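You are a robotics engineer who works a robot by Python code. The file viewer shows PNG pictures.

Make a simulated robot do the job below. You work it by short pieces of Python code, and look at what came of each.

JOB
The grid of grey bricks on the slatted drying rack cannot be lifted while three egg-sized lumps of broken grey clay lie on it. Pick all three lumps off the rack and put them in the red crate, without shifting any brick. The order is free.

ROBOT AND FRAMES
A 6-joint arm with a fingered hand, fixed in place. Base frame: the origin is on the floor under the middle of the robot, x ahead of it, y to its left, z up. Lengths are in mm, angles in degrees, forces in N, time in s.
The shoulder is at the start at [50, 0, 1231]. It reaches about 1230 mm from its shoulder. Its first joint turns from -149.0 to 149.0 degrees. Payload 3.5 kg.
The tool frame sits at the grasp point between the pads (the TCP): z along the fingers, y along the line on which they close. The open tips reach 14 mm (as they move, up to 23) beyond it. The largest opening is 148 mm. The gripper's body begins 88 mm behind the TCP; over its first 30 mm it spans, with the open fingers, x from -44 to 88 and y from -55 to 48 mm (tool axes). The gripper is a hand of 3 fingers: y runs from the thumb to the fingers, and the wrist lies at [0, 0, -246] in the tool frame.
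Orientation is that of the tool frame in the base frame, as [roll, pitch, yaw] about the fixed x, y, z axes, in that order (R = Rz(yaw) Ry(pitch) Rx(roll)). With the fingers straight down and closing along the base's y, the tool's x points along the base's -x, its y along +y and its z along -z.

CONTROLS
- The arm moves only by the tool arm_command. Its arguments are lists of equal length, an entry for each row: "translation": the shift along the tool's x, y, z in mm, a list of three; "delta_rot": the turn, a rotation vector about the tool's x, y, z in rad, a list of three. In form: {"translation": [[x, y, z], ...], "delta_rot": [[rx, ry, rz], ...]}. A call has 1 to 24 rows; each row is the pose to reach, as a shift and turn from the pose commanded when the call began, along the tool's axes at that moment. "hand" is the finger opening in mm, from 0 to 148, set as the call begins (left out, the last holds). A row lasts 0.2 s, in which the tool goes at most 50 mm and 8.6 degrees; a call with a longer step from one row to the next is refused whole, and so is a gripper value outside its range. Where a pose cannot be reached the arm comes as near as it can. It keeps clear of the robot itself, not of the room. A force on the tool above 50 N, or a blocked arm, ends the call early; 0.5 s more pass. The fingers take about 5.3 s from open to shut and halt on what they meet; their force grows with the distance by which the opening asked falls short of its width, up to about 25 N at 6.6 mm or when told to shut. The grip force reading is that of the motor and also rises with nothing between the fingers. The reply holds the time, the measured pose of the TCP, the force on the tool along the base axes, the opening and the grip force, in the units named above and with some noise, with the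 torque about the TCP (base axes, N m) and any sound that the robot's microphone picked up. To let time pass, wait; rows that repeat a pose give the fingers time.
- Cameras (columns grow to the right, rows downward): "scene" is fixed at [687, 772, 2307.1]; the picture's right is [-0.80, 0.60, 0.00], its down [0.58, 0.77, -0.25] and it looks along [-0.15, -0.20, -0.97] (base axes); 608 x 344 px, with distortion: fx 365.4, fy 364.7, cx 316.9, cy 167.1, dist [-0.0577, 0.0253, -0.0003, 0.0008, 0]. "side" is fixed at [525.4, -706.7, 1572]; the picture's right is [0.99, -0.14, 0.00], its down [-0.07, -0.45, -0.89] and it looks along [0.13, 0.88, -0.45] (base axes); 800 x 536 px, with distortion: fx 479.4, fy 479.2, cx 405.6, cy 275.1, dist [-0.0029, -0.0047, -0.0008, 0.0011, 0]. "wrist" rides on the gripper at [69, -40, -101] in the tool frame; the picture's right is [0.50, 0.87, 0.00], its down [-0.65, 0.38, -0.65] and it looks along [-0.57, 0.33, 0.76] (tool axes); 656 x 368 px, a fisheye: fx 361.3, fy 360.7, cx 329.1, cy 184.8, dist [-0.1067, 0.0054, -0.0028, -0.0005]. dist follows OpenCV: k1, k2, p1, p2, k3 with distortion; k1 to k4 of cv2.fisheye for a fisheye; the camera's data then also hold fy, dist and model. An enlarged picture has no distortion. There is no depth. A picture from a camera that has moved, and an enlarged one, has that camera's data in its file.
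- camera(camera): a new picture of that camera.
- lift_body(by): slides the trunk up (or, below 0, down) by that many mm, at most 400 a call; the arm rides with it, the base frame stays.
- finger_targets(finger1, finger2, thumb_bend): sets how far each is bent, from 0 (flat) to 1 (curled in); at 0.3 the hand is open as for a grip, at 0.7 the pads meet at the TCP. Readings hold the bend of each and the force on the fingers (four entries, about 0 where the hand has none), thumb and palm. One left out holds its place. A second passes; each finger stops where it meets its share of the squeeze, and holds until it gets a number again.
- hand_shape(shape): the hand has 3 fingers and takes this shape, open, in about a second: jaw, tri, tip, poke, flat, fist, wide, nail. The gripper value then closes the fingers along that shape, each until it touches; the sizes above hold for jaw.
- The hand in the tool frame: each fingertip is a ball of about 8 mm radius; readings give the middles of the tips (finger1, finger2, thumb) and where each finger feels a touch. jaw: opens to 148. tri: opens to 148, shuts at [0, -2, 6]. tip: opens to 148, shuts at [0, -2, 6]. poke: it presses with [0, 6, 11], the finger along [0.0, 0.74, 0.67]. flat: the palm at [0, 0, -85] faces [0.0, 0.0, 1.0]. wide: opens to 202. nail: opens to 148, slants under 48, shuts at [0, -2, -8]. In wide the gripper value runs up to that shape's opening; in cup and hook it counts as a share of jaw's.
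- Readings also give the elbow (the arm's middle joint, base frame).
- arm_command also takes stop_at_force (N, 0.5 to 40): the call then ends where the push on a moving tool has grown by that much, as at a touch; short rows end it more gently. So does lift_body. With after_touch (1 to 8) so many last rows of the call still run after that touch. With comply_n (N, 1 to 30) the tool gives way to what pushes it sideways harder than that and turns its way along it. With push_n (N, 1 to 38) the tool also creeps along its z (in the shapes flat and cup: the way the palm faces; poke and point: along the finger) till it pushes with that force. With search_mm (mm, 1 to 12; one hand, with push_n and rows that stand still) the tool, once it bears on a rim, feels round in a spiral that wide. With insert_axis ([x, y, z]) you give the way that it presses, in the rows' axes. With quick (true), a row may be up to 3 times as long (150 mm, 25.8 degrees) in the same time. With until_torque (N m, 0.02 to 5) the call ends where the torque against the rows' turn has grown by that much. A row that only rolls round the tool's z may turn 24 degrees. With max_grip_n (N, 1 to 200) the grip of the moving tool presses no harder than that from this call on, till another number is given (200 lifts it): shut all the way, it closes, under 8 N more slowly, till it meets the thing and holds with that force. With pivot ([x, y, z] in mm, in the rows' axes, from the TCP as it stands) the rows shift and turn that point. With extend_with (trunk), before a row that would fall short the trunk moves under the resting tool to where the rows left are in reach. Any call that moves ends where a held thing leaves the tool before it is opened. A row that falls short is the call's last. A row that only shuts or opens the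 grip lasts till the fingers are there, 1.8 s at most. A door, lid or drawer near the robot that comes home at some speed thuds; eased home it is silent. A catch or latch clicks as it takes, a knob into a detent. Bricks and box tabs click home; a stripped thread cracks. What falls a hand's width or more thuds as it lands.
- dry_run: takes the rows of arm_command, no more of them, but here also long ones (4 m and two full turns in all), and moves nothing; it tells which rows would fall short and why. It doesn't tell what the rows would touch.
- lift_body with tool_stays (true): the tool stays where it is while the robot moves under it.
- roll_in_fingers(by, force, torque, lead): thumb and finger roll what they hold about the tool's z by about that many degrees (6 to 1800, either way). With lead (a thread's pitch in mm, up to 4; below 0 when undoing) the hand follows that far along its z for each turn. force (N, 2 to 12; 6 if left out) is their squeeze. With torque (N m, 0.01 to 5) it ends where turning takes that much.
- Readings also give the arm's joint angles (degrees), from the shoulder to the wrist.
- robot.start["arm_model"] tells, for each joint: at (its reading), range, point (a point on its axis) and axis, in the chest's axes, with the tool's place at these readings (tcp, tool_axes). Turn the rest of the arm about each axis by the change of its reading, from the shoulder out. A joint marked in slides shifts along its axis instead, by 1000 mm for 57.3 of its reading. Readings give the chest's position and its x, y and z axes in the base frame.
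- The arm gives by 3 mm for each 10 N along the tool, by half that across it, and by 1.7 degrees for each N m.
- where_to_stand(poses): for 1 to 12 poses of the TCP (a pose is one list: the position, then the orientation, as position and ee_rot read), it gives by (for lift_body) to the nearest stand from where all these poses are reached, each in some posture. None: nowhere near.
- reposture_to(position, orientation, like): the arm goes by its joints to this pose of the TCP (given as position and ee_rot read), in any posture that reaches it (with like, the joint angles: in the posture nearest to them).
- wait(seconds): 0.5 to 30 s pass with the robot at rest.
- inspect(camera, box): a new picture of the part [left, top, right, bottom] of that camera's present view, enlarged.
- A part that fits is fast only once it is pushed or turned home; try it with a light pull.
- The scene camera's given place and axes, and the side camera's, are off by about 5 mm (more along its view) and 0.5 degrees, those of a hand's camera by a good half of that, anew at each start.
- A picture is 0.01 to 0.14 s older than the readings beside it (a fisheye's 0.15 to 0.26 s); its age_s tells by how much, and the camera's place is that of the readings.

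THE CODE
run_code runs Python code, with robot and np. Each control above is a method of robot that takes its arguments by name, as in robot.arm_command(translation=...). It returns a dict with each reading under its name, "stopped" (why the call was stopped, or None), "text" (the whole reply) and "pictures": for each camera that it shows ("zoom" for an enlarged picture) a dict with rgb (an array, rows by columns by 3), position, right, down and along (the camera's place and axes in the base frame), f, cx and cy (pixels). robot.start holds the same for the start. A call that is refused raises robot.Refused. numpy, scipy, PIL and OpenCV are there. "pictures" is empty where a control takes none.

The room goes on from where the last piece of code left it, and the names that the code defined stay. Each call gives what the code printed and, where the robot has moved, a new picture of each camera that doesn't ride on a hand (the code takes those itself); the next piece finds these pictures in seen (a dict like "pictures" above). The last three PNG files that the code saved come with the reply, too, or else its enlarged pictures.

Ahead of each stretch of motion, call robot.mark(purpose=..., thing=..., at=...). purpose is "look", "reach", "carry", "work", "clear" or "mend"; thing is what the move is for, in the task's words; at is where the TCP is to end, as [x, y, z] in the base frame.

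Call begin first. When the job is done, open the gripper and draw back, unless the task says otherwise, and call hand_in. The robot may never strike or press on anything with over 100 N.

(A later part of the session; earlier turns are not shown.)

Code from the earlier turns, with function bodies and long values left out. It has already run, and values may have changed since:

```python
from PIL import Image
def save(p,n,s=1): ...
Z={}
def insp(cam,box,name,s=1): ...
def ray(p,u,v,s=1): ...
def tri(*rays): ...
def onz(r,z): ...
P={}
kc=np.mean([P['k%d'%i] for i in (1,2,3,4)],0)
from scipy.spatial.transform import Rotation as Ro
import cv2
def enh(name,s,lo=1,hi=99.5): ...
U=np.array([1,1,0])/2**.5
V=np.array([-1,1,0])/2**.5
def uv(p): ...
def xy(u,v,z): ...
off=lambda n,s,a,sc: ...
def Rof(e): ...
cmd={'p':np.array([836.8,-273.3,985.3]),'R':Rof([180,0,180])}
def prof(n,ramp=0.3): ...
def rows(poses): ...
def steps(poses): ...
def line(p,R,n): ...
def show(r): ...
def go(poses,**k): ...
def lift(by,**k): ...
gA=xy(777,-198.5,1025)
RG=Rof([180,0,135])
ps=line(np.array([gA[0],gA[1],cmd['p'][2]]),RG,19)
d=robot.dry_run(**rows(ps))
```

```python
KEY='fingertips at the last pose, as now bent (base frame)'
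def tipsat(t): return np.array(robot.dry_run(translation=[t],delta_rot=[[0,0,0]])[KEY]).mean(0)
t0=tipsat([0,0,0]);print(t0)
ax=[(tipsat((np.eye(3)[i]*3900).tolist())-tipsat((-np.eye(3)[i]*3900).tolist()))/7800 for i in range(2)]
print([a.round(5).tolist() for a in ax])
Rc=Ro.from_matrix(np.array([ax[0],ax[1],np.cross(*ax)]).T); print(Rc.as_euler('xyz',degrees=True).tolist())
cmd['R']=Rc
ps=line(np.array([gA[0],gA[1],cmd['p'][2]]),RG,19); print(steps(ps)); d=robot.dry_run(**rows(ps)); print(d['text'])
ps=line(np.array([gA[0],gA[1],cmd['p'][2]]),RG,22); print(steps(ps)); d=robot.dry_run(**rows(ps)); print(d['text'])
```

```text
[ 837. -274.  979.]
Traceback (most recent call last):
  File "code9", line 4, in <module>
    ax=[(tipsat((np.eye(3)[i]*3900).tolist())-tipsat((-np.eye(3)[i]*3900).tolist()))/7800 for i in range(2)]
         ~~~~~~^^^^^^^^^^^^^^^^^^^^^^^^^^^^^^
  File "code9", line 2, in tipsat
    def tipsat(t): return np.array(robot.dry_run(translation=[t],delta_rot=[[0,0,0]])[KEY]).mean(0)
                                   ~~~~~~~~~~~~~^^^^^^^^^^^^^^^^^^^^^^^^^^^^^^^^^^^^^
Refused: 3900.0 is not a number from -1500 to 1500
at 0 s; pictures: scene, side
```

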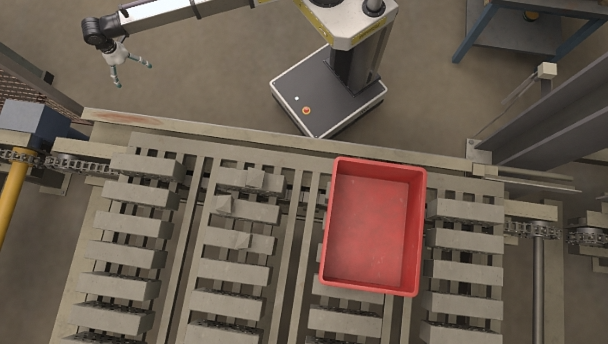

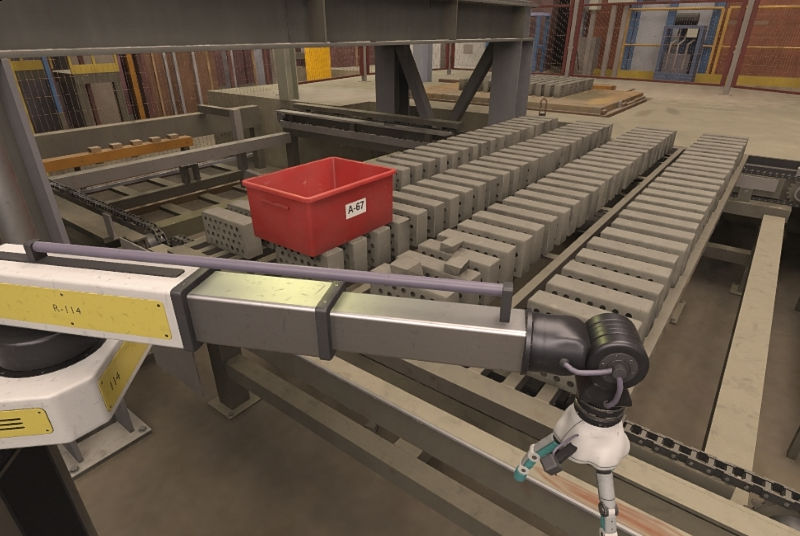

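```python
def cmdR():
    ax=[(tipsat((np.eye(3)[i]*1500).tolist())-tipsat((-np.eye(3)[i]*1500).tolist()))/3000 for i in range(2)]
    return Ro.from_matrix(np.array([ax[0],ax[1],np.cross(*ax)]).T)
Rc=cmdR(); print(Rc.as_euler('xyz',degrees=True).tolist())
cmd['R']=Rc
ps=line(np.array([gA[0],gA[1],cmd['p'][2]]),RG,19); print(steps(ps)); d=robot.dry_run(**rows(ps)); print(d['text'])
ps=line(np.array([gA[0],gA[1],cmd['p'][2]]),RG,22); print(steps(ps)); d=robot.dry_run(**rows(ps)); print(d['text'])
```

```text
[179.93633805249837, 0.0509295341084801, 179.98087311335917]
(np.float64(46.904547769300514), np.float64(3.0225697106881504))
would fall short: row 16 (row 16: the arm can't take that pose from this posture; short by 10.0 mm and 1.0 degrees; another posture of the arm reaches the last pose; with extend_with the robot looks for a place from which the rows are in reach)
fingertips at the last pose, as now bent (base frame): [[669.0, 488.0, 979.0], [770.0, 387.0, 979.0], [632.0, 351.0, 979.0]]
(np.float64(40.52614234608461), np.float64(2.611539737016397))
would fall short: row 16 (row 16: the arm can't take that pose from this posture; short by 11.0 mm and 1.0 degrees; another posture of the arm reaches the last pose; with extend_with the robot looks for a place from which the rows are in reach)
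fingertips at the last pose, as now bent (base frame): [[669.0, 488.0, 979.0], [770.0, 387.0, 979.0], [632.0, 351.0, 979.0]]
at 0 s; pictures: scene, side
```

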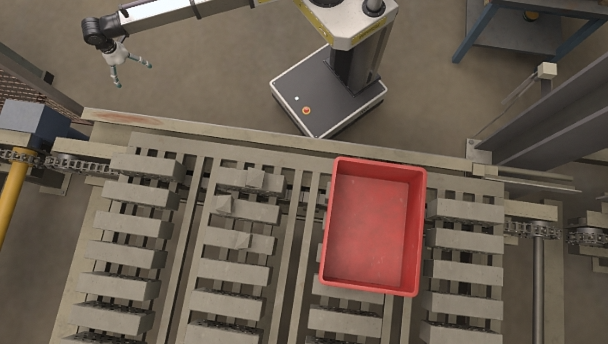

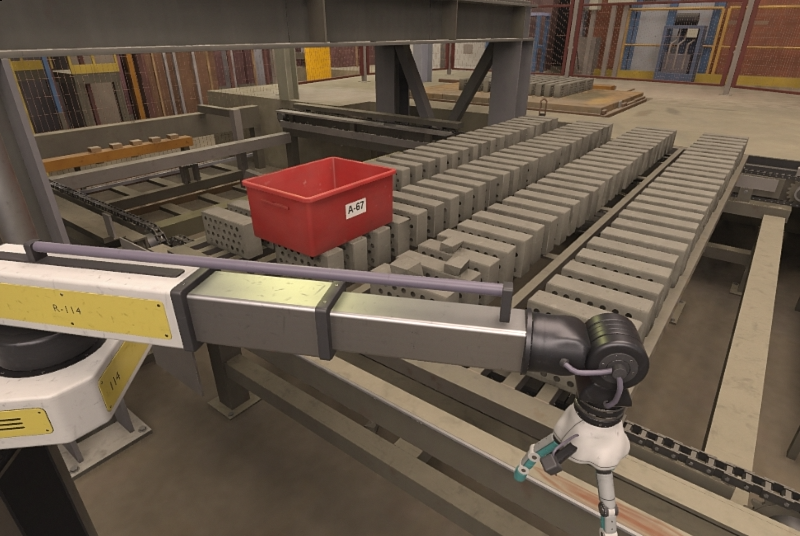

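```python
def dr(ps):
    d=robot.dry_run(**rows(ps)); return d['text'].split('\n')[0][:150]
for dz in (-1,-0.5,-0.2,0,0.3,1):
    for n in (19,24):
        ps=line(np.array([gA[0],gA[1],cmd['p'][2]+dz]),RG,n); print(dz,n,dr(ps))
print(dr([(np.array([gA[0],gA[1],cmd['p'][2]]),RG)]))
print(dr(line(np.array([gA[0],gA[1],cmd['p'][2]]),Rof([180,0,180]),19)))
```

```text
-1 19 every row is in reach
-1 24 every row is in reach
-0.5 19 every row is in reach
-0.5 24 every row is in reach
-0.2 19 every row is in reach
-0.2 24 every row is in reach
0 19 would fall short: row 16 (row 16: the arm can't take that pose from this posture; short by 10.0 mm and 1.0 degrees; another posture of the arm reaches
0 24 would fall short: row 16 (row 16: the arm can't take that pose from this posture; short by 13.0 mm and 1.0 degrees; another posture of the arm reaches
0.3 19 would fall short: row 16, 17 (row 16: the arm can't take that pose from this posture; short by 20.0 mm and 1.0 degrees; another posture of the arm rea
0.3 24 would fall short: row 16 (row 16: the arm can't take that pose from this posture; short by 13.0 mm and 1.0 degrees; another posture of the arm reaches
1 19 would fall short: row 14, 16, 17, 18, 19 (row 14: the arm can't take that pose from this posture; short by 12.0 mm and 1.0 degrees; another posture of
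1 24 would fall short: row 16, 17, 18, 19, 21 (row 16: the arm can't take that pose from this posture; short by 25.0 mm and 2.0 degrees; another posture of
every row is in reach
would fall short: row 16 (row 16: the arm can't take that pose from this posture; short by 10.0 mm and 0.0 degrees; another posture of the arm reaches
at 0 s; pictures: scene, side
```

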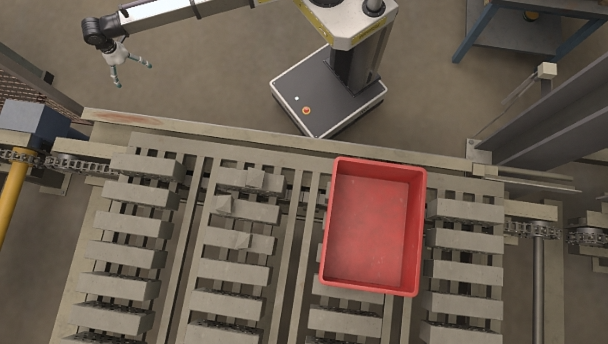

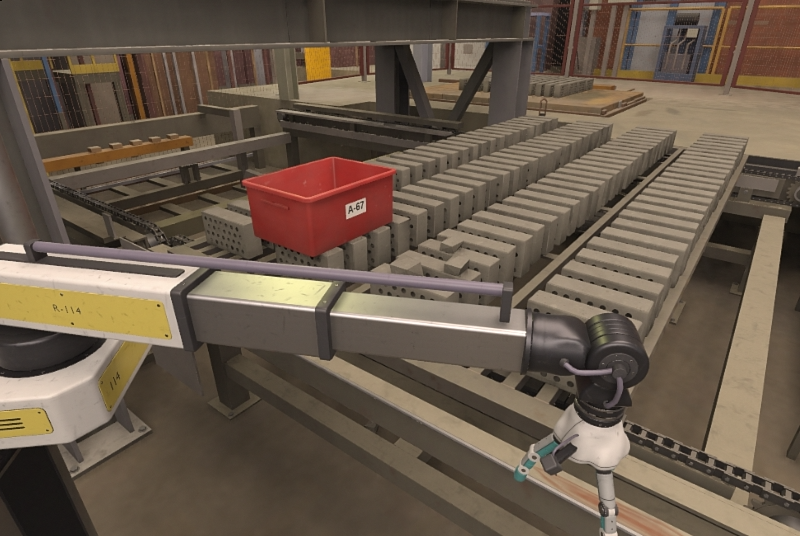

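```python
def fit(ps,span=2.0,step=0.25):
    # height correction (growing along the path) for which the whole path is in reach
    q=np.array([cmd['p']]+[p for p,_ in ps]); s=np.cumsum(np.linalg.norm(np.diff(q,axis=0),axis=1)); s=s/max(s[-1],1e-6)
    mk=lambda dz:[(p+[0,0,dz*t],R) for (p,R),t in zip(ps,s)]
    ok=[dz for dz in np.arange(-span,span+1e-6,step) if dr(mk(dz)).startswith('every')]
    print('ok dz',[round(float(o),2) for o in ok])
    return mk(ok[len(ok)//2]) if ok else None
robot.mark(purpose='reach',thing='first lump of clay',at=gA.tolist())
r=lift(110); show(r)
if r['stopped'] is None and r['position'][2]>1090:
    cmd['R']=cmdR(); print(cmd['R'].as_euler('xyz',degrees=True).tolist())
    ps=fit(line(np.array([gA[0],gA[1],cmd['p'][2]]),RG,19))
    if ps:
        r=go(ps,hand=112); show(r)
        w=robot.camera(camera='wrist'); WA=w['pictures']['wrist']; save(WA,'w.png',2)
```

```text
time: 1.8
position: [838.1, -272.6, 1094.2]
ee_rot: [179.9, 0.0, -179.9]
wrist_force: [-0.9, 0.4, 0.2]
moment: [0.01, -0.01, -0.01]
opening: 147.8
finger_force: 0.0
shape: jaw
bend: [0.3, 0.3, 0.3]
finger forces: [0.0, 0.0, 0.0, 0.0, 0.0, 0.1]
fingertips: [[70.5, 40.8, 6.2], [-70.8, 40.8, 6.0], [0.8, -82.6, 5.8]]
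joint angles: [19.2, 0.0, 9.8, 12.8, 0.1, -90.0, -109.2]
elbow: [744.0, -240.2, 1342.0]
trunk travel left (down, up): [-856.0, 114.0]
chest position: [0.6, -0.7, 1339.8]
chest axes: [[1.0, 0.0, -0.0002], [0.0, 1.0, 0.0], [0.0002, 0.0, 1.0]]
stopped: None
[179.93633805249837, 0.0509295341084801, 179.98087311335917]
ok dz [-2.0, -1.75, -1.5, -1.25, -1.0, -0.75, -0.5, -0.25]
time: 6.1
position: [691.2, 408.4, 1095.8]
ee_rot: [-180.0, -0.1, 134.9]
wrist_force: [-0.1, 0.0, 0.4]
moment: [-0.02, -0.02, 0.01]
opening: 108.4
finger_force: 0.1
shape: jaw
bend: [0.4, 0.4, 0.42]
finger forces: [0.0, 0.1, 0.0, 0.1, 0.1, 0.0]
fingertips: [[55.4, 32.5, 6.4], [-54.5, 32.4, 6.1], [-0.3, -63.7, 6.2]]
joint angles: [-32.4, 0.0, 8.0, 10.4, 0.0, -90.0, -12.5]
elbow: [606.8, 352.5, 1340.3]
joints allow a turn about the tool's z of: [180.0, -160.0]
trunk travel left (down, up): [-856.0, 114.0]
chest position: [-0.0, -0.2, 1341.9]
chest axes: [[1.0, 0.0, 0.0], [0.0, 1.0, 0.0], [0.0, 0.0, 1.0]]
stopped: None
at 6 s; pictures: scene, side, w.png
```

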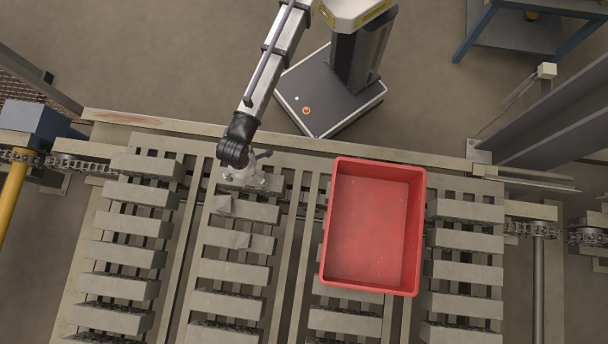

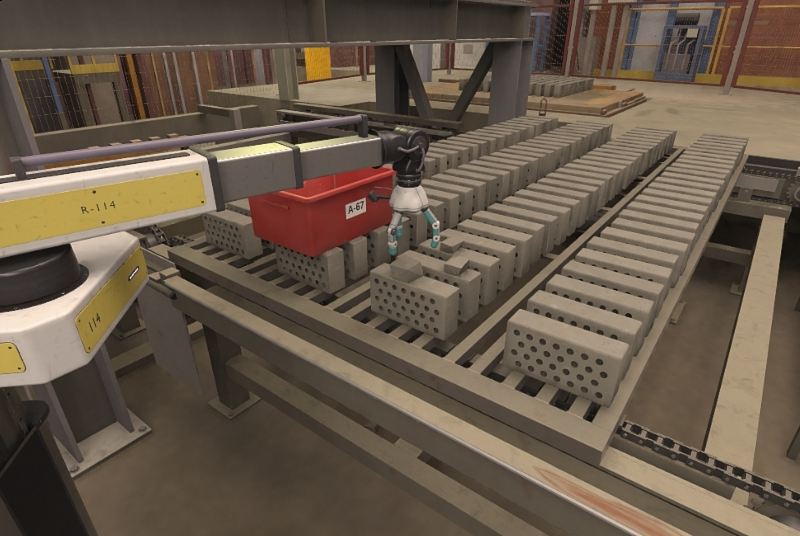

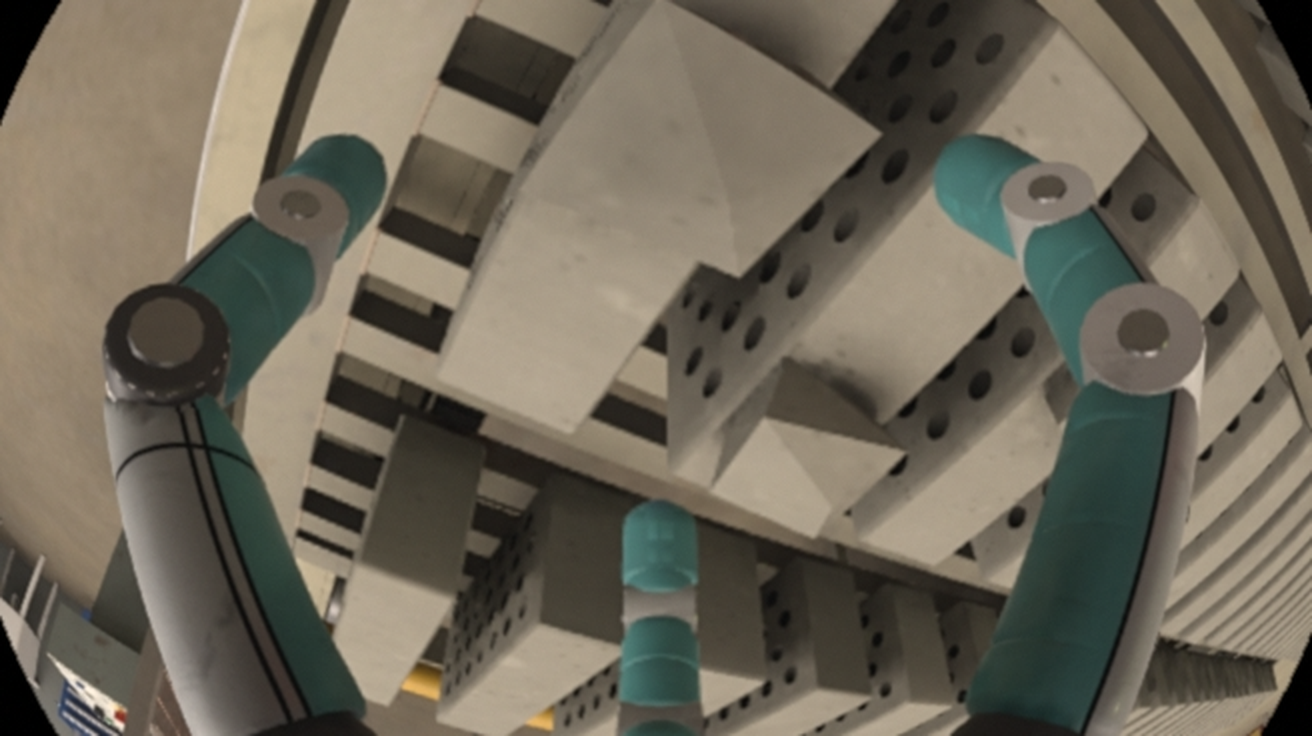

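```python
def proj(p,X):
    d=np.asarray(X,float)-p['position']; c=np.array([d@p['right'],d@p['down'],d@p['along']])
    if p.get('model')=='fisheye':
        rr=np.hypot(c[0],c[1]); th=np.arctan2(rr,c[2]); k=p['dist']; td=th*(1+k[0]*th**2+k[1]*th**4+k[2]*th**6+k[3]*th**8)
        return np.array([p['cx']+p['f']*td*c[0]/rr,p['cy']+p['fy']*td*c[1]/rr])
    return np.array([p['cx']+p['f']*c[0]/c[2],p['cy']+p['f']*c[1]/c[2]])
def fray(p,u,v,s=1):
    u=(u+0.5)/s-0.5; v=(v+0.5)/s-0.5
    K=np.array([[p['f'],0,p['cx']],[0,p['fy'],p['cy']],[0,0,1]])
    x,y=cv2.fisheye.undistortPoints(np.array([[[u,v]]],float),K,np.array(p['dist'],float))[0,0]
    d=p['right']*x+p['down']*y+p['along']; return np.array(p['position'],float),d/np.linalg.norm(d)
from PIL import ImageDraw
def over(p,pts,name,s):
    im=Image.fromarray(np.array(p['rgb']).astype('uint8')); im=im.resize((int(im.width*s),int(im.height*s)),Image.LANCZOS); d=ImageDraw.Draw(im)
    for k,X in pts.items():
        u,v=(proj(p,X)+0.5)*s-0.5; d.ellipse([u-3,v-3,u+3,v+3],outline='red'); d.text((u+5,v),k,fill='yellow')
    im.save(name)
def tipsW(r): return {n:np.array(r['position'])+Rof(r['ee_rot']).apply(t) for n,t in zip(('f1','f2','th'),r['fingertips'])}
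WA=robot.camera(camera='wrist')['pictures']['wrist']; print(WA['position'])
pts={k:v for k,v in P.items() if k[0] in 'ABCb'}; pts.update(tipsW(r))
over(WA,pts,'w.png',2)
z=insp('side',[355,215,475,295],'d6'); over(z,pts,'d6.png',1.5)
z=insp('scene',[205,155,305,212],'s6'); over(z,pts,'s6.png',2)
print(cmd['p'])
```

```text
[ 615.5  427.5 1196.1]
d6 6.67 times; it has an f, cx and cy of its own 3197.1 337.4 402.8 (538, 800, 3)
s6 6.02 times; it has an f, cx and cy of its own 2198.6 678.7 73.0 (346, 608, 3)
[ 689.8  409.1 1094.3]
at 6 s; pictures: w.png, d6.png, s6.png
```

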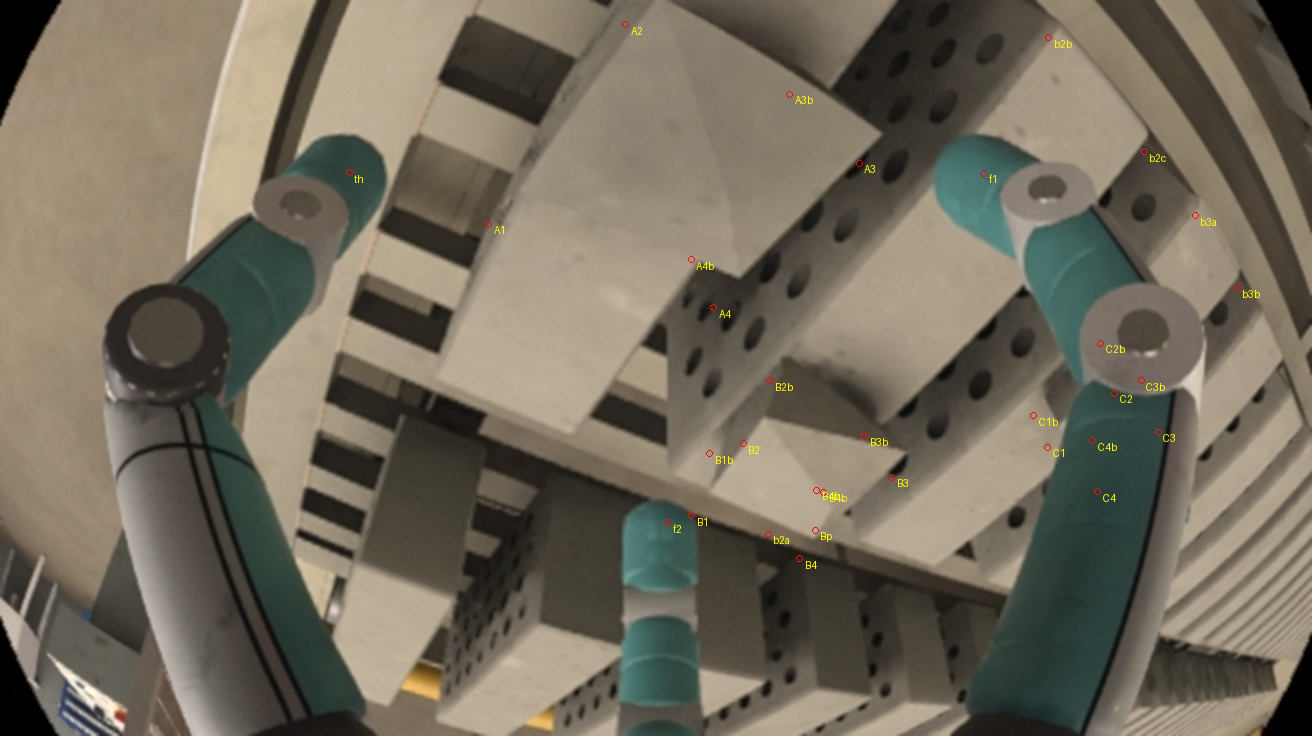

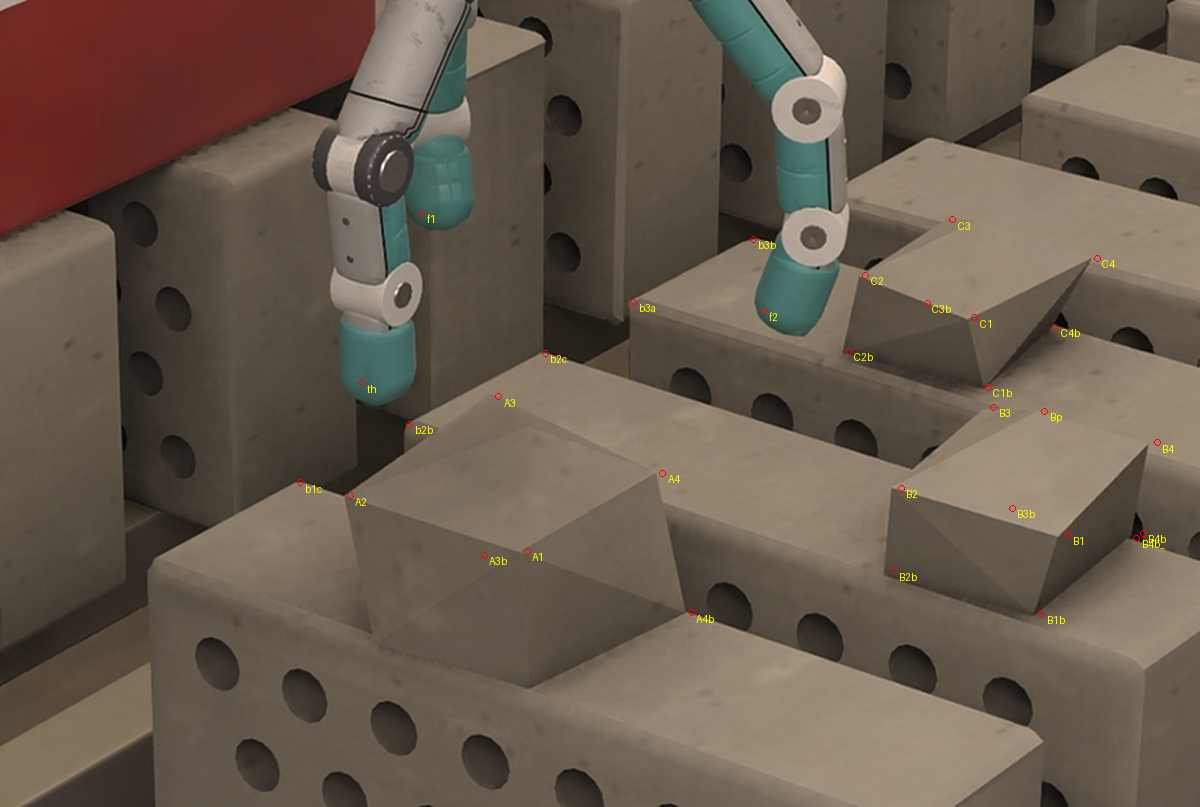

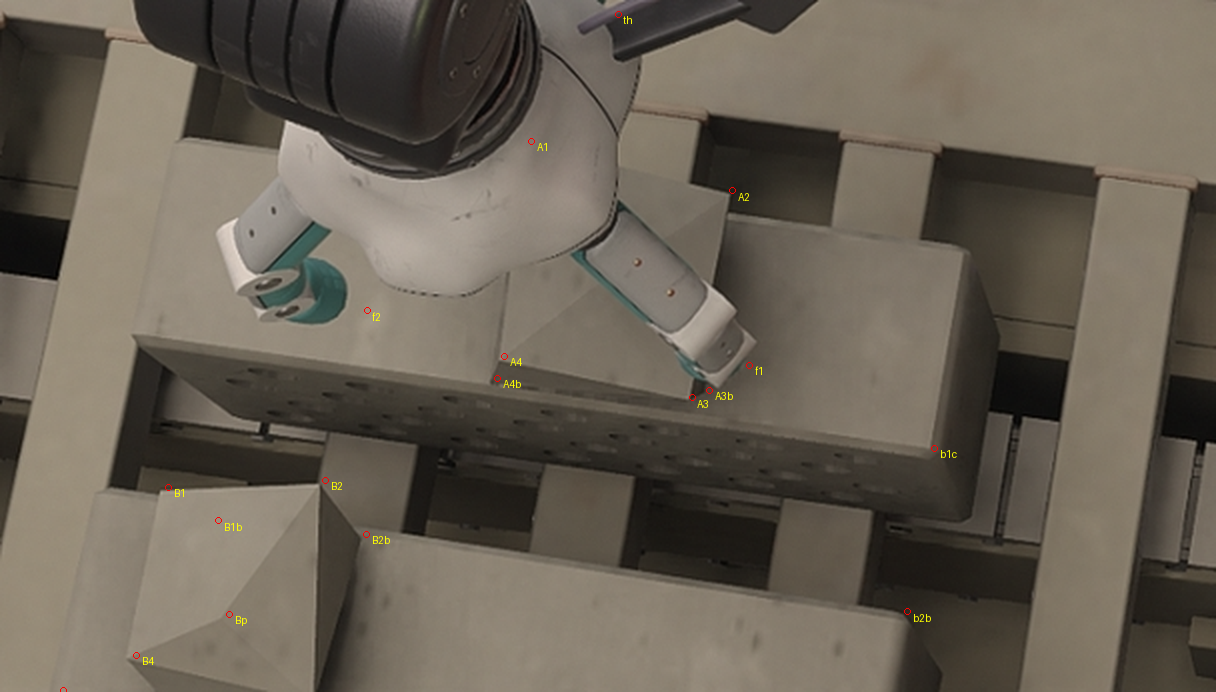

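```python
from scipy.optimize import least_squares
Z['wA']=WA
obs=[]
for n,s,a,b in [('A1','s1',(588,83),(350,494)),('A2','s1',(790,132),(159,433)),('A3','s1',(752,337),(325,325)),('A4','s1',(560,298),(497,409)),('A4b','s1',(553,320),(528,561)),
 ('B1','s1',(221,430),(935,477)),('B2','s1',(380,422),(756,426)),('B3','s1',(375,639),(860,337)),('B4','s1',(190,597),(1034,377)),('Bp','s1',(283,556),(912,342)),('B2b','s1',(421,476),(748,516)),
 ('C1','s2',(604,297),(838,240)),('C2','s2',(733,322),(721,193)),('C3','s2',(702,491),(815,133)),('C4','s2',(545,500),(972,175)),('C2b','s2',(768,337),(703,276)),
 ('b3a','s2',(1022,358),(470,222)),('b3b','s2',(988,574),(606,153)),('b2a','s1',(117,632),(1152,525)),('b2b','s1',(965,552),(225,355)),('b2c','s2',(1043,195),(374,278)),('b1c','s1',(993,388),(107,419))]:
    obs+=[(n,s,a,2,2),(n,'d1',b,1.5,2)]
for n,a,b in [('k1',(438,52),(525,367)),('k2',(824,102),(116,252)),('k3',(785,651),(680,105)),('k4',(366,592),(1071,182))]:
    obs+=[(n,'s3',a,2,6),(n,'d3',b,1.5,10)]
obs+=[('th','d6',(377,368),1.5,4),('f1','d6',(441,198),1.5,4),('f2','d6',(789,303),1.5,4),('f2','s6',(314,293),2,4)]
for n,a in dict(th=(344,175),f1=(977,177),f2=(660,534)).items(): obs.append((n,'wA',a,2,6))
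for n,a in dict(A2=(666,0),A3=(882,133),A4=(739,277),B2=(763,417),B3=(906,453),B1=(712,489),B4=(815,537),B2b=(786,358),Bp=(833,508)).items(): obs.append((n,'wA',a,2,2))
for n,a in dict(b2b=(1058,25),b2c=(1148,135),b3a=(1197,197),b3b=(1240,272)).items(): obs.append((n,'wA',a,2,5))
known=tipsW(r)
def corr(name,c):
    p=dict(Z[name]); k={'s':0,'d':1,'w':2}[name[0]]; R=Ro.from_rotvec(np.radians(c[k,3:]))
    p['position']=p['position']+c[k,:3]
    for a in('right','down','along'): p[a]=R.apply(p[a])
    return p
names=sorted({o[0] for o in obs}-set(known))
def res(x):
    c=x[:18].reshape(3,6); X=dict(zip(names,x[18:].reshape(-1,3))); X.update(known)
    cams={n:corr(n,c) for n in {o[1] for o in obs}}
    e=[((proj(cams[cn],X[n])+0.5)*s-0.5-a)/sg for n,cn,a,s,sg in obs]
    return np.concatenate(e+[(c/np.array([[6]*3+[.5]*3]*2+[[3]*3+[.3]*3])).ravel()])
sol=least_squares(res,np.concatenate([np.zeros(18)]+[P[n] for n in names]))
CC=sol.x[:18].reshape(3,6); Q=dict(zip(names,sol.x[18:].reshape(-1,3))); print(CC.round(2).tolist(),sol.cost)
for o,e in zip(obs,sol.fun[:2*len(obs)].reshape(-1,2)):
    if np.abs(e).max()>1.2: print(o[:2],e)
zb=np.mean([Q[k][2] for k in('A4b','B2b','C2b')]);print('zb',zb)
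Q['A1b']=onz(ray(corr('d6',CC),528,688,1.5),zb);Q['A2b']=onz(ray(corr('d6',CC),373,644,1.5),zb);Q['A3b']=onz(ray(corr('s1',CC),765,332,2),zb)
Q['B1b']=onz(ray(corr('dB',CC),405,412),zb);Q['B4b']=onz(ray(corr('s1',CC),243,657,2),zb);Q['B3b']=onz(fray(corr('wA',CC),882,422,2),zb)
Q['C1b']=onz(ray(corr('dC',CC),418,374),zb);Q['C4b']=onz(ray(corr('dC',CC),514,289),zb);Q['C3b']=onz(ray(corr('s2',CC),742,488,2),zb)
for k in sorted(Q): print(k,uv(Q[k]))
print(uv(cmd['p']),uv(np.array(r['position'])))
```

```text
[[-3.56, 0.48, -11.2, 0.42, 0.04, -0.31], [-0.01, -0.24, -0.43, -0.13, -0.04, 0.27], [-1.54, 1.38, 0.65, 0.07, 0.19, 0.1]] 26.575585105549415
('A3', 's1') [-1.4  0.8]
('A3', 'd1') [-2.   0.3]
('b3b', 's2') [-2.  1.]
('b3b', 'd1') [-2.3  0.2]
('f2', 'd6') [-1.4 -0.9]
('f2', 's6') [ 1.4 -0.9]
('th', 'wA') [0.5 1.2]
zb 990.2495491383098
A1 [ 747.8 -217.7 1031.6]
A1b [ 752.3 -216.8  990.2]
A2 [ 753.8 -156.4 1027.6]
A2b [ 747.6 -169.4  990.2]
A3 [ 817.3 -156.8 1032.8]
A3b [ 807.5 -159.8  990.2]
A4 [ 811.9 -214.7 1028.5]
A4b [ 812.5 -224.   989.7]
B1 [ 862.8 -307.8 1017.5]
B1b [ 867.  -299.5  990.2]
B2 [ 854.5 -261.8 1021.2]
B2b [ 864.5 -254.5  990.5]
B3 [ 917.4 -252.  1019.2]
B3b [ 922.  -262.4  990.2]
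B4 [ 912.9 -305.4 1024.9]
B4b [ 925.1 -296.3  990.2]
Bp [ 898.3 -279.  1032.7]
C1 [ 976.7 -209.6 1014.5]
C1b [ 984.  -211.   990.2]
C2 [ 978.9 -170.7 1017.4]
C2b [ 980.8 -164.6  990.6]
C3 [1027.1 -170.4 1019. ]
C3b [1024.9 -164.6  990.2]
C4 [1035.8 -215.6 1015. ]
C4b [1034.  -204.   990.2]
b1c [814.9 -89.1 988.6]
b2a [ 923.  -335.5  989. ]
b2b [864.9 -89.3 988.5]
b2c [928.5 -91.1 988.8]
b3a [976.5 -89.3 988.5]
b3b [1040.1  -90.3  988.5]
k1 [ 707.6   86.2 1169.3]
k2 [ 707.8  375.8 1171. ]
k3 [1098.1  375.  1170. ]
k4 [1098.1   85.8 1170.4]
[ 777.  -198.5 1094.3] [ 777.5 -200.  1095.8]
at 6 s; pictures: none, as the robot has not moved
```

```python
gA=xy(777,-189.5,1014)
robot.mark(purpose='reach',thing='first lump of clay',at=gA.tolist())
ps=fit(line(np.array([gA[0],gA[1],cmd['p'][2]]),RG,2))
r=go(ps); print(r['position'])
ZT=1095.3; cmd['p'][2]=ZT
r=lift(gA[2]-cmd['p'][2]); show(r)
def look(r,box,tag='ABC'):
    pts={k:v for k,v in Q.items() if k[0] in tag}; pts.update(tipsW(r))
    Z['w']=robot.camera(camera='wrist')['pictures']['wrist']; over(corr('w',CC),pts,'w.png',2)
    insp('side',box,'d7'); over(corr('d7',CC),pts,'d7.png',1.5)
look(r,[355,215,475,295])
```

```text
ok dz [-1.5, -1.25, -1.0, -0.75, -0.5, -0.25, 0.0, 0.25, 0.5, 0.75, 1.0, 1.25, 1.5, 1.75, 2.0]
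[685.1, 416.0, 1094.7]
time: 8.4
position: [685.9, 415.5, 1015.3]
ee_rot: [180.0, 0.1, 134.9]
wrist_force: [0.0, 0.0, 0.6]
moment: [0.01, -0.03, 0.01]
opening: 108.4
finger_force: 0.1
shape: jaw
bend: [0.4, 0.4, 0.42]
finger forces: [0.1, 0.0, 0.0, 0.0, 0.0, 0.0]
fingertips: [[55.4, 32.5, 6.4], [-54.5, 32.4, 6.1], [-0.3, -63.7, 6.2]]
joint angles: [-33.1, 0.0, 7.9, 10.3, 0.0, -90.0, -11.8]
elbow: [603.5, 361.4, 1258.9]
trunk travel left (down, up): [-775.0, 195.0]
chest position: [-0.5, 0.4, 1260.6]
chest axes: [[1.0, 0.0, 0.0], [0.0, 1.0, 0.0], [0.0, 0.0, 1.0]]
stopped: None
d7 6.67 times; it has an f, cx and cy of its own 3197.1 337.4 402.8 (538, 800, 3)
at 8 s; pictures: scene, side, w.png, d7.png
```

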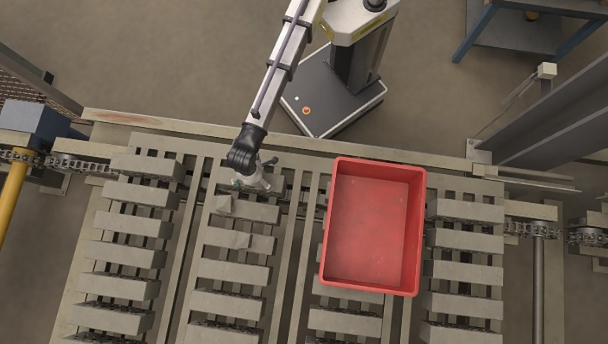

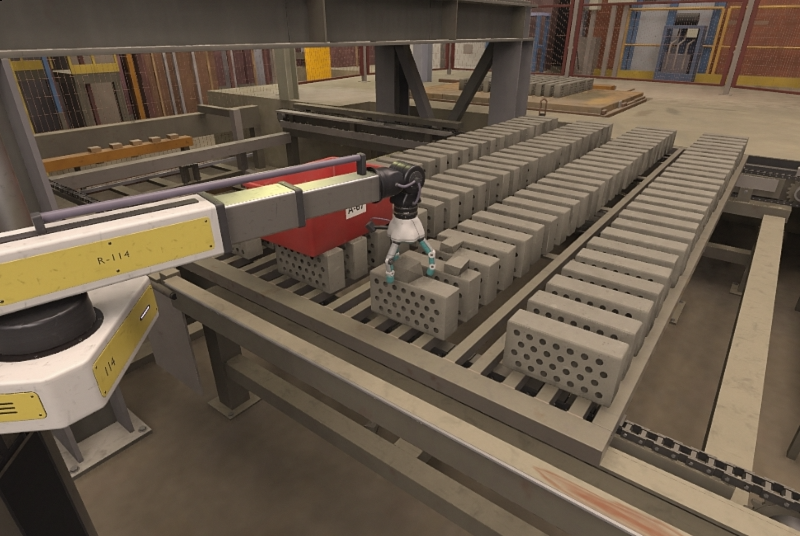

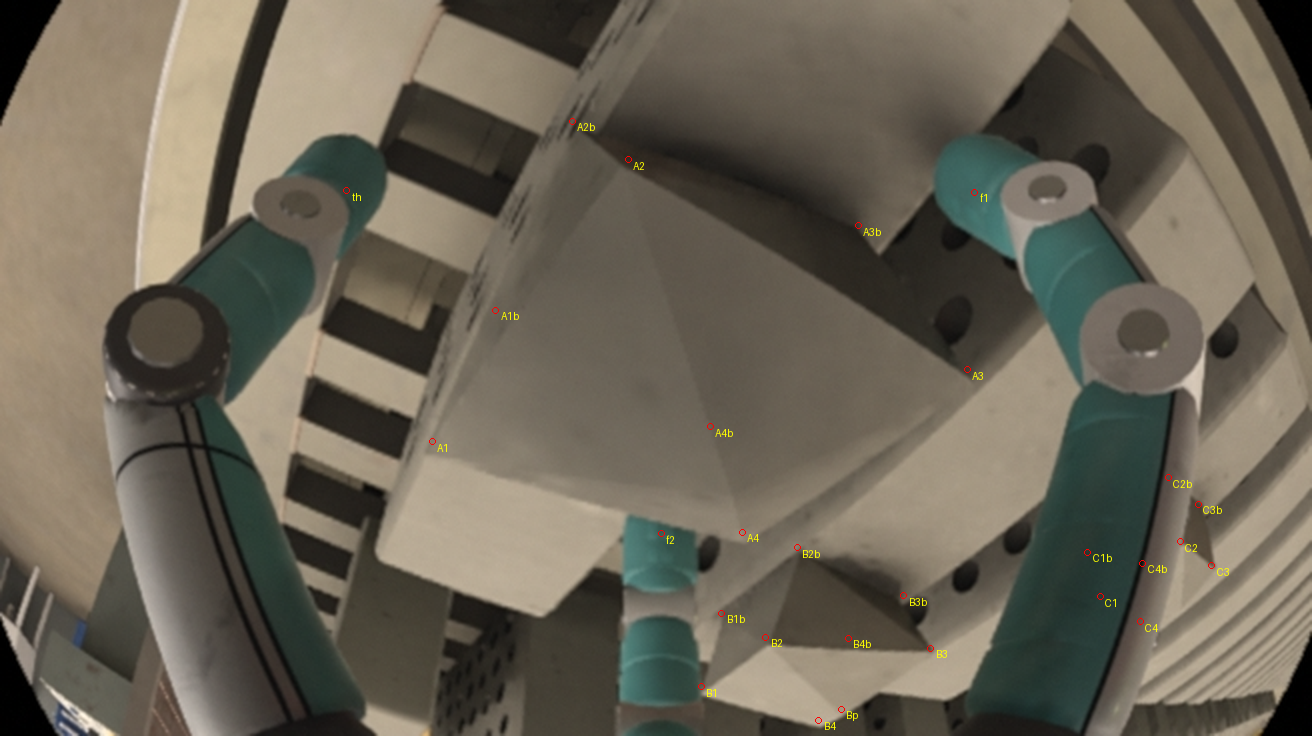

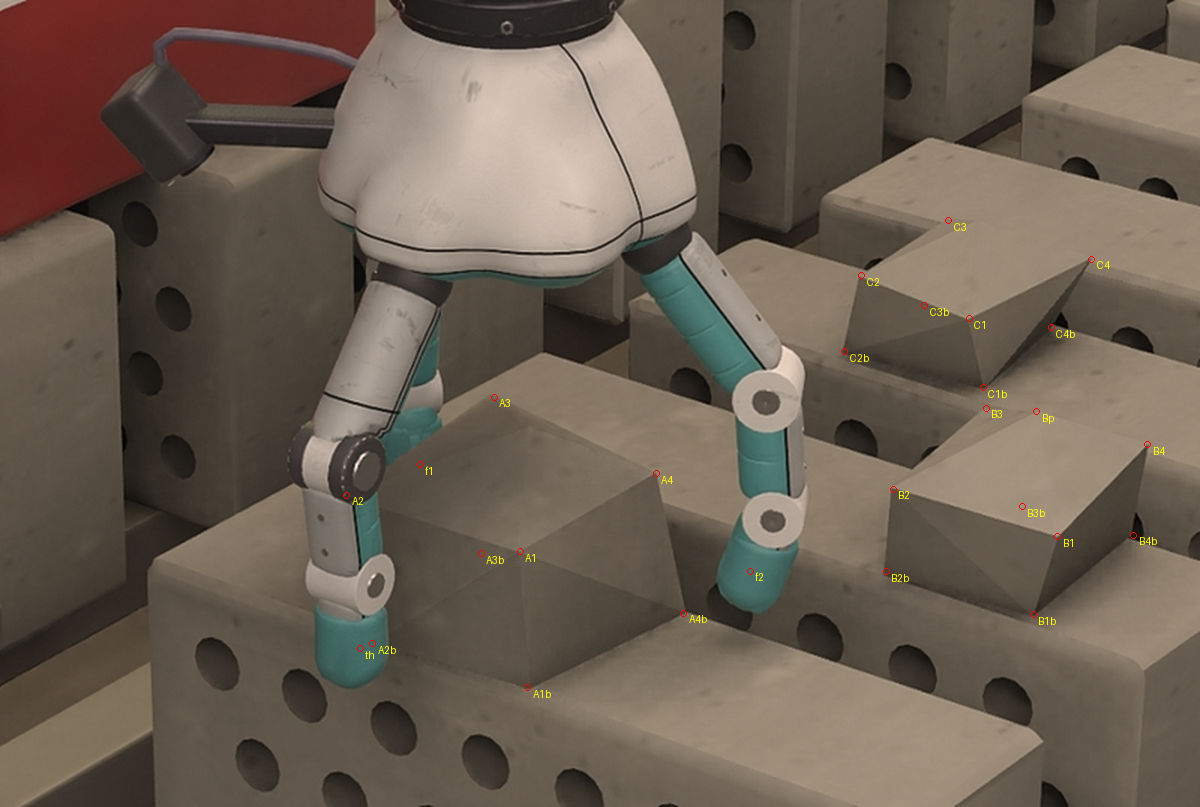

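```python
def still(n,**k): return robot.arm_command(translation=[[0,0,0]]*n,delta_rot=[[0,0,0]]*n,**k)
r=still(1,hand=0,max_grip_n=15); show(r)
look(r,[355,215,475,295])
```

```text
time: 11.5
position: [685.9, 415.4, 1015.3]
ee_rot: [179.9, 0.2, 134.9]
wrist_force: [-0.5, -1.0, 0.1]
mean force: [0.01, -0.1, -0.04]
moment: [-0.04, -0.06, -0.01]
opening: 62.3
finger_force: 15.4
shape: jaw
bend: [0.52, 0.53, 0.55]
finger forces: [11.4, 12.2, 0.0, 0.0, 10.8, 0.0]
fingertips: [[36.4, 19.9, 6.2], [-36.3, 19.4, 4.9], [0.1, -34.9, 4.7]]
touch: [[31.7, 19.8, 5.1], [-31.7, 18.9, 6.4], [0.3, -28.9, 5.1]]
joint angles: [-33.2, 0.0, 7.9, 10.3, -0.1, -89.9, -11.8]
elbow: [601.1, 357.9, 1261.1]
joints allow a turn about the tool's z of: [180.0, -160.0]
trunk travel left (down, up): [-775.0, 195.0]
chest position: [-0.5, 0.5, 1260.7]
chest axes: [[1.0, 0.0, 0.0], [0.0, 1.0, -0.0001], [0.0, 0.0001, 1.0]]
stopped: None
d7 6.67 times; it has an f, cx and cy of its own 3197.1 337.4 402.8 (538, 800, 3)
at 12 s; pictures: scene, side, w.png, d7.png
```

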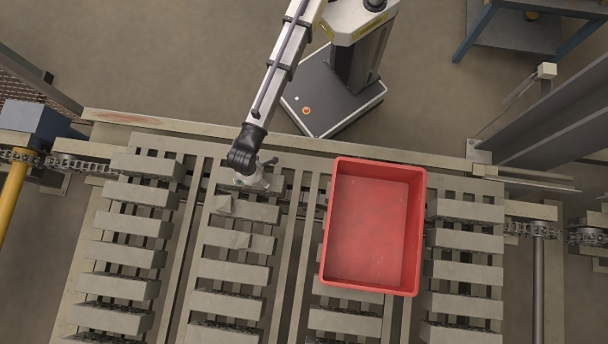

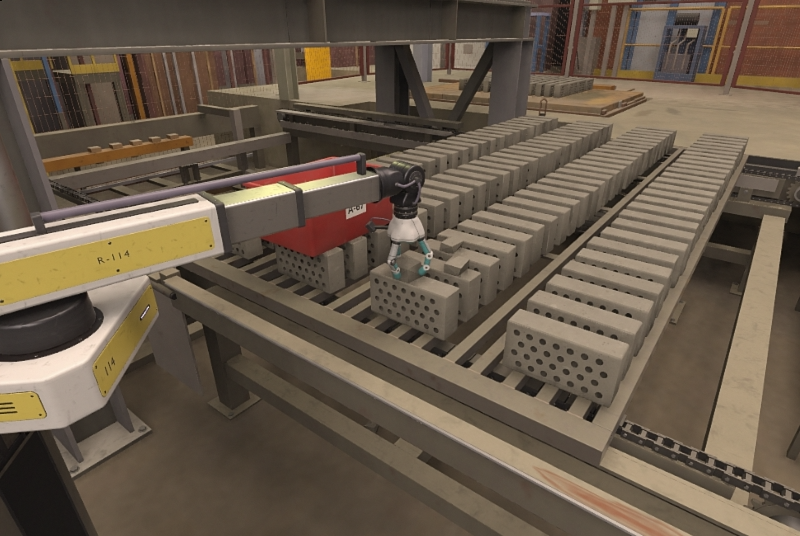

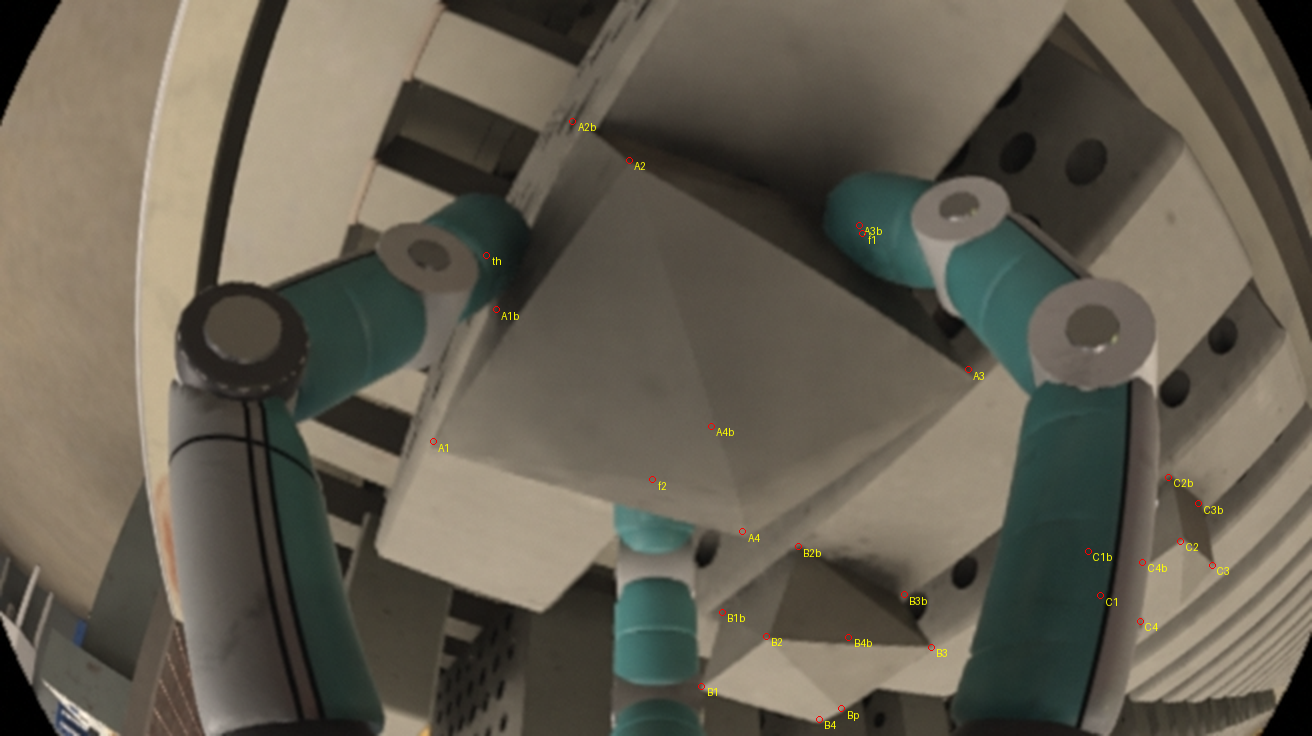

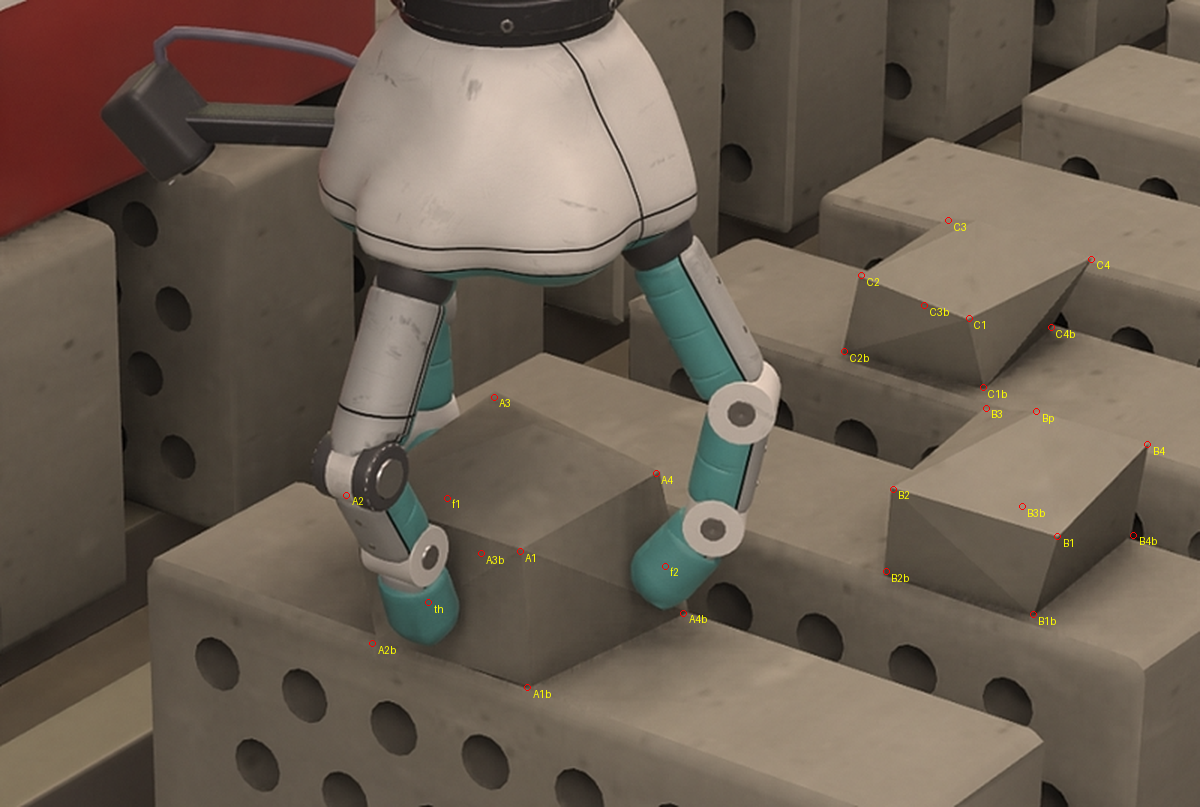

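```python
pA=xy(985,230,1019)
robot.mark(purpose='carry',thing='first lump of clay',at=pA.tolist())
r=lift(193); show(r)
look(r,[325,150,475,250],'k')
```

```text
time: 14.3
position: [685.7, 415.9, 1207.5]
ee_rot: [-179.9, 0.0, 134.9]
wrist_force: [0.5, -0.7, -2.3]
moment: [-0.02, 0.01, 0.02]
opening: 57.3
finger_force: 14.6
shape: jaw
bend: [0.52, 0.53, 0.57]
finger forces: [15.0, 15.2, 0.0, 0.1, 0.8, 0.0]
fingertips: [[36.4, 19.9, 6.2], [-33.9, 18.7, 4.7], [-0.6, -28.5, 3.8]]
touch: [[31.5, 19.4, 6.4], [-28.7, 18.9, 5.7], [-0.5, -20.6, 4.5]]
joint angles: [-33.1, 0.0, 7.9, 10.3, 0.0, -90.1, -11.8]
elbow: [601.0, 359.5, 1452.9]
trunk travel left (down, up): [-968.0, 2.0]
chest position: [-0.3, 0.2, 1452.4]
chest axes: [[1.0, 0.0, -0.0002], [0.0, 1.0, -0.0002], [0.0002, 0.0002, 1.0]]
stopped: None
d7 5.33 times; it has an f, cx and cy of its own 2556.6 430.1 669.3 (538, 800, 3)
at 14 s; pictures: scene, side, w.png, d7.png
```

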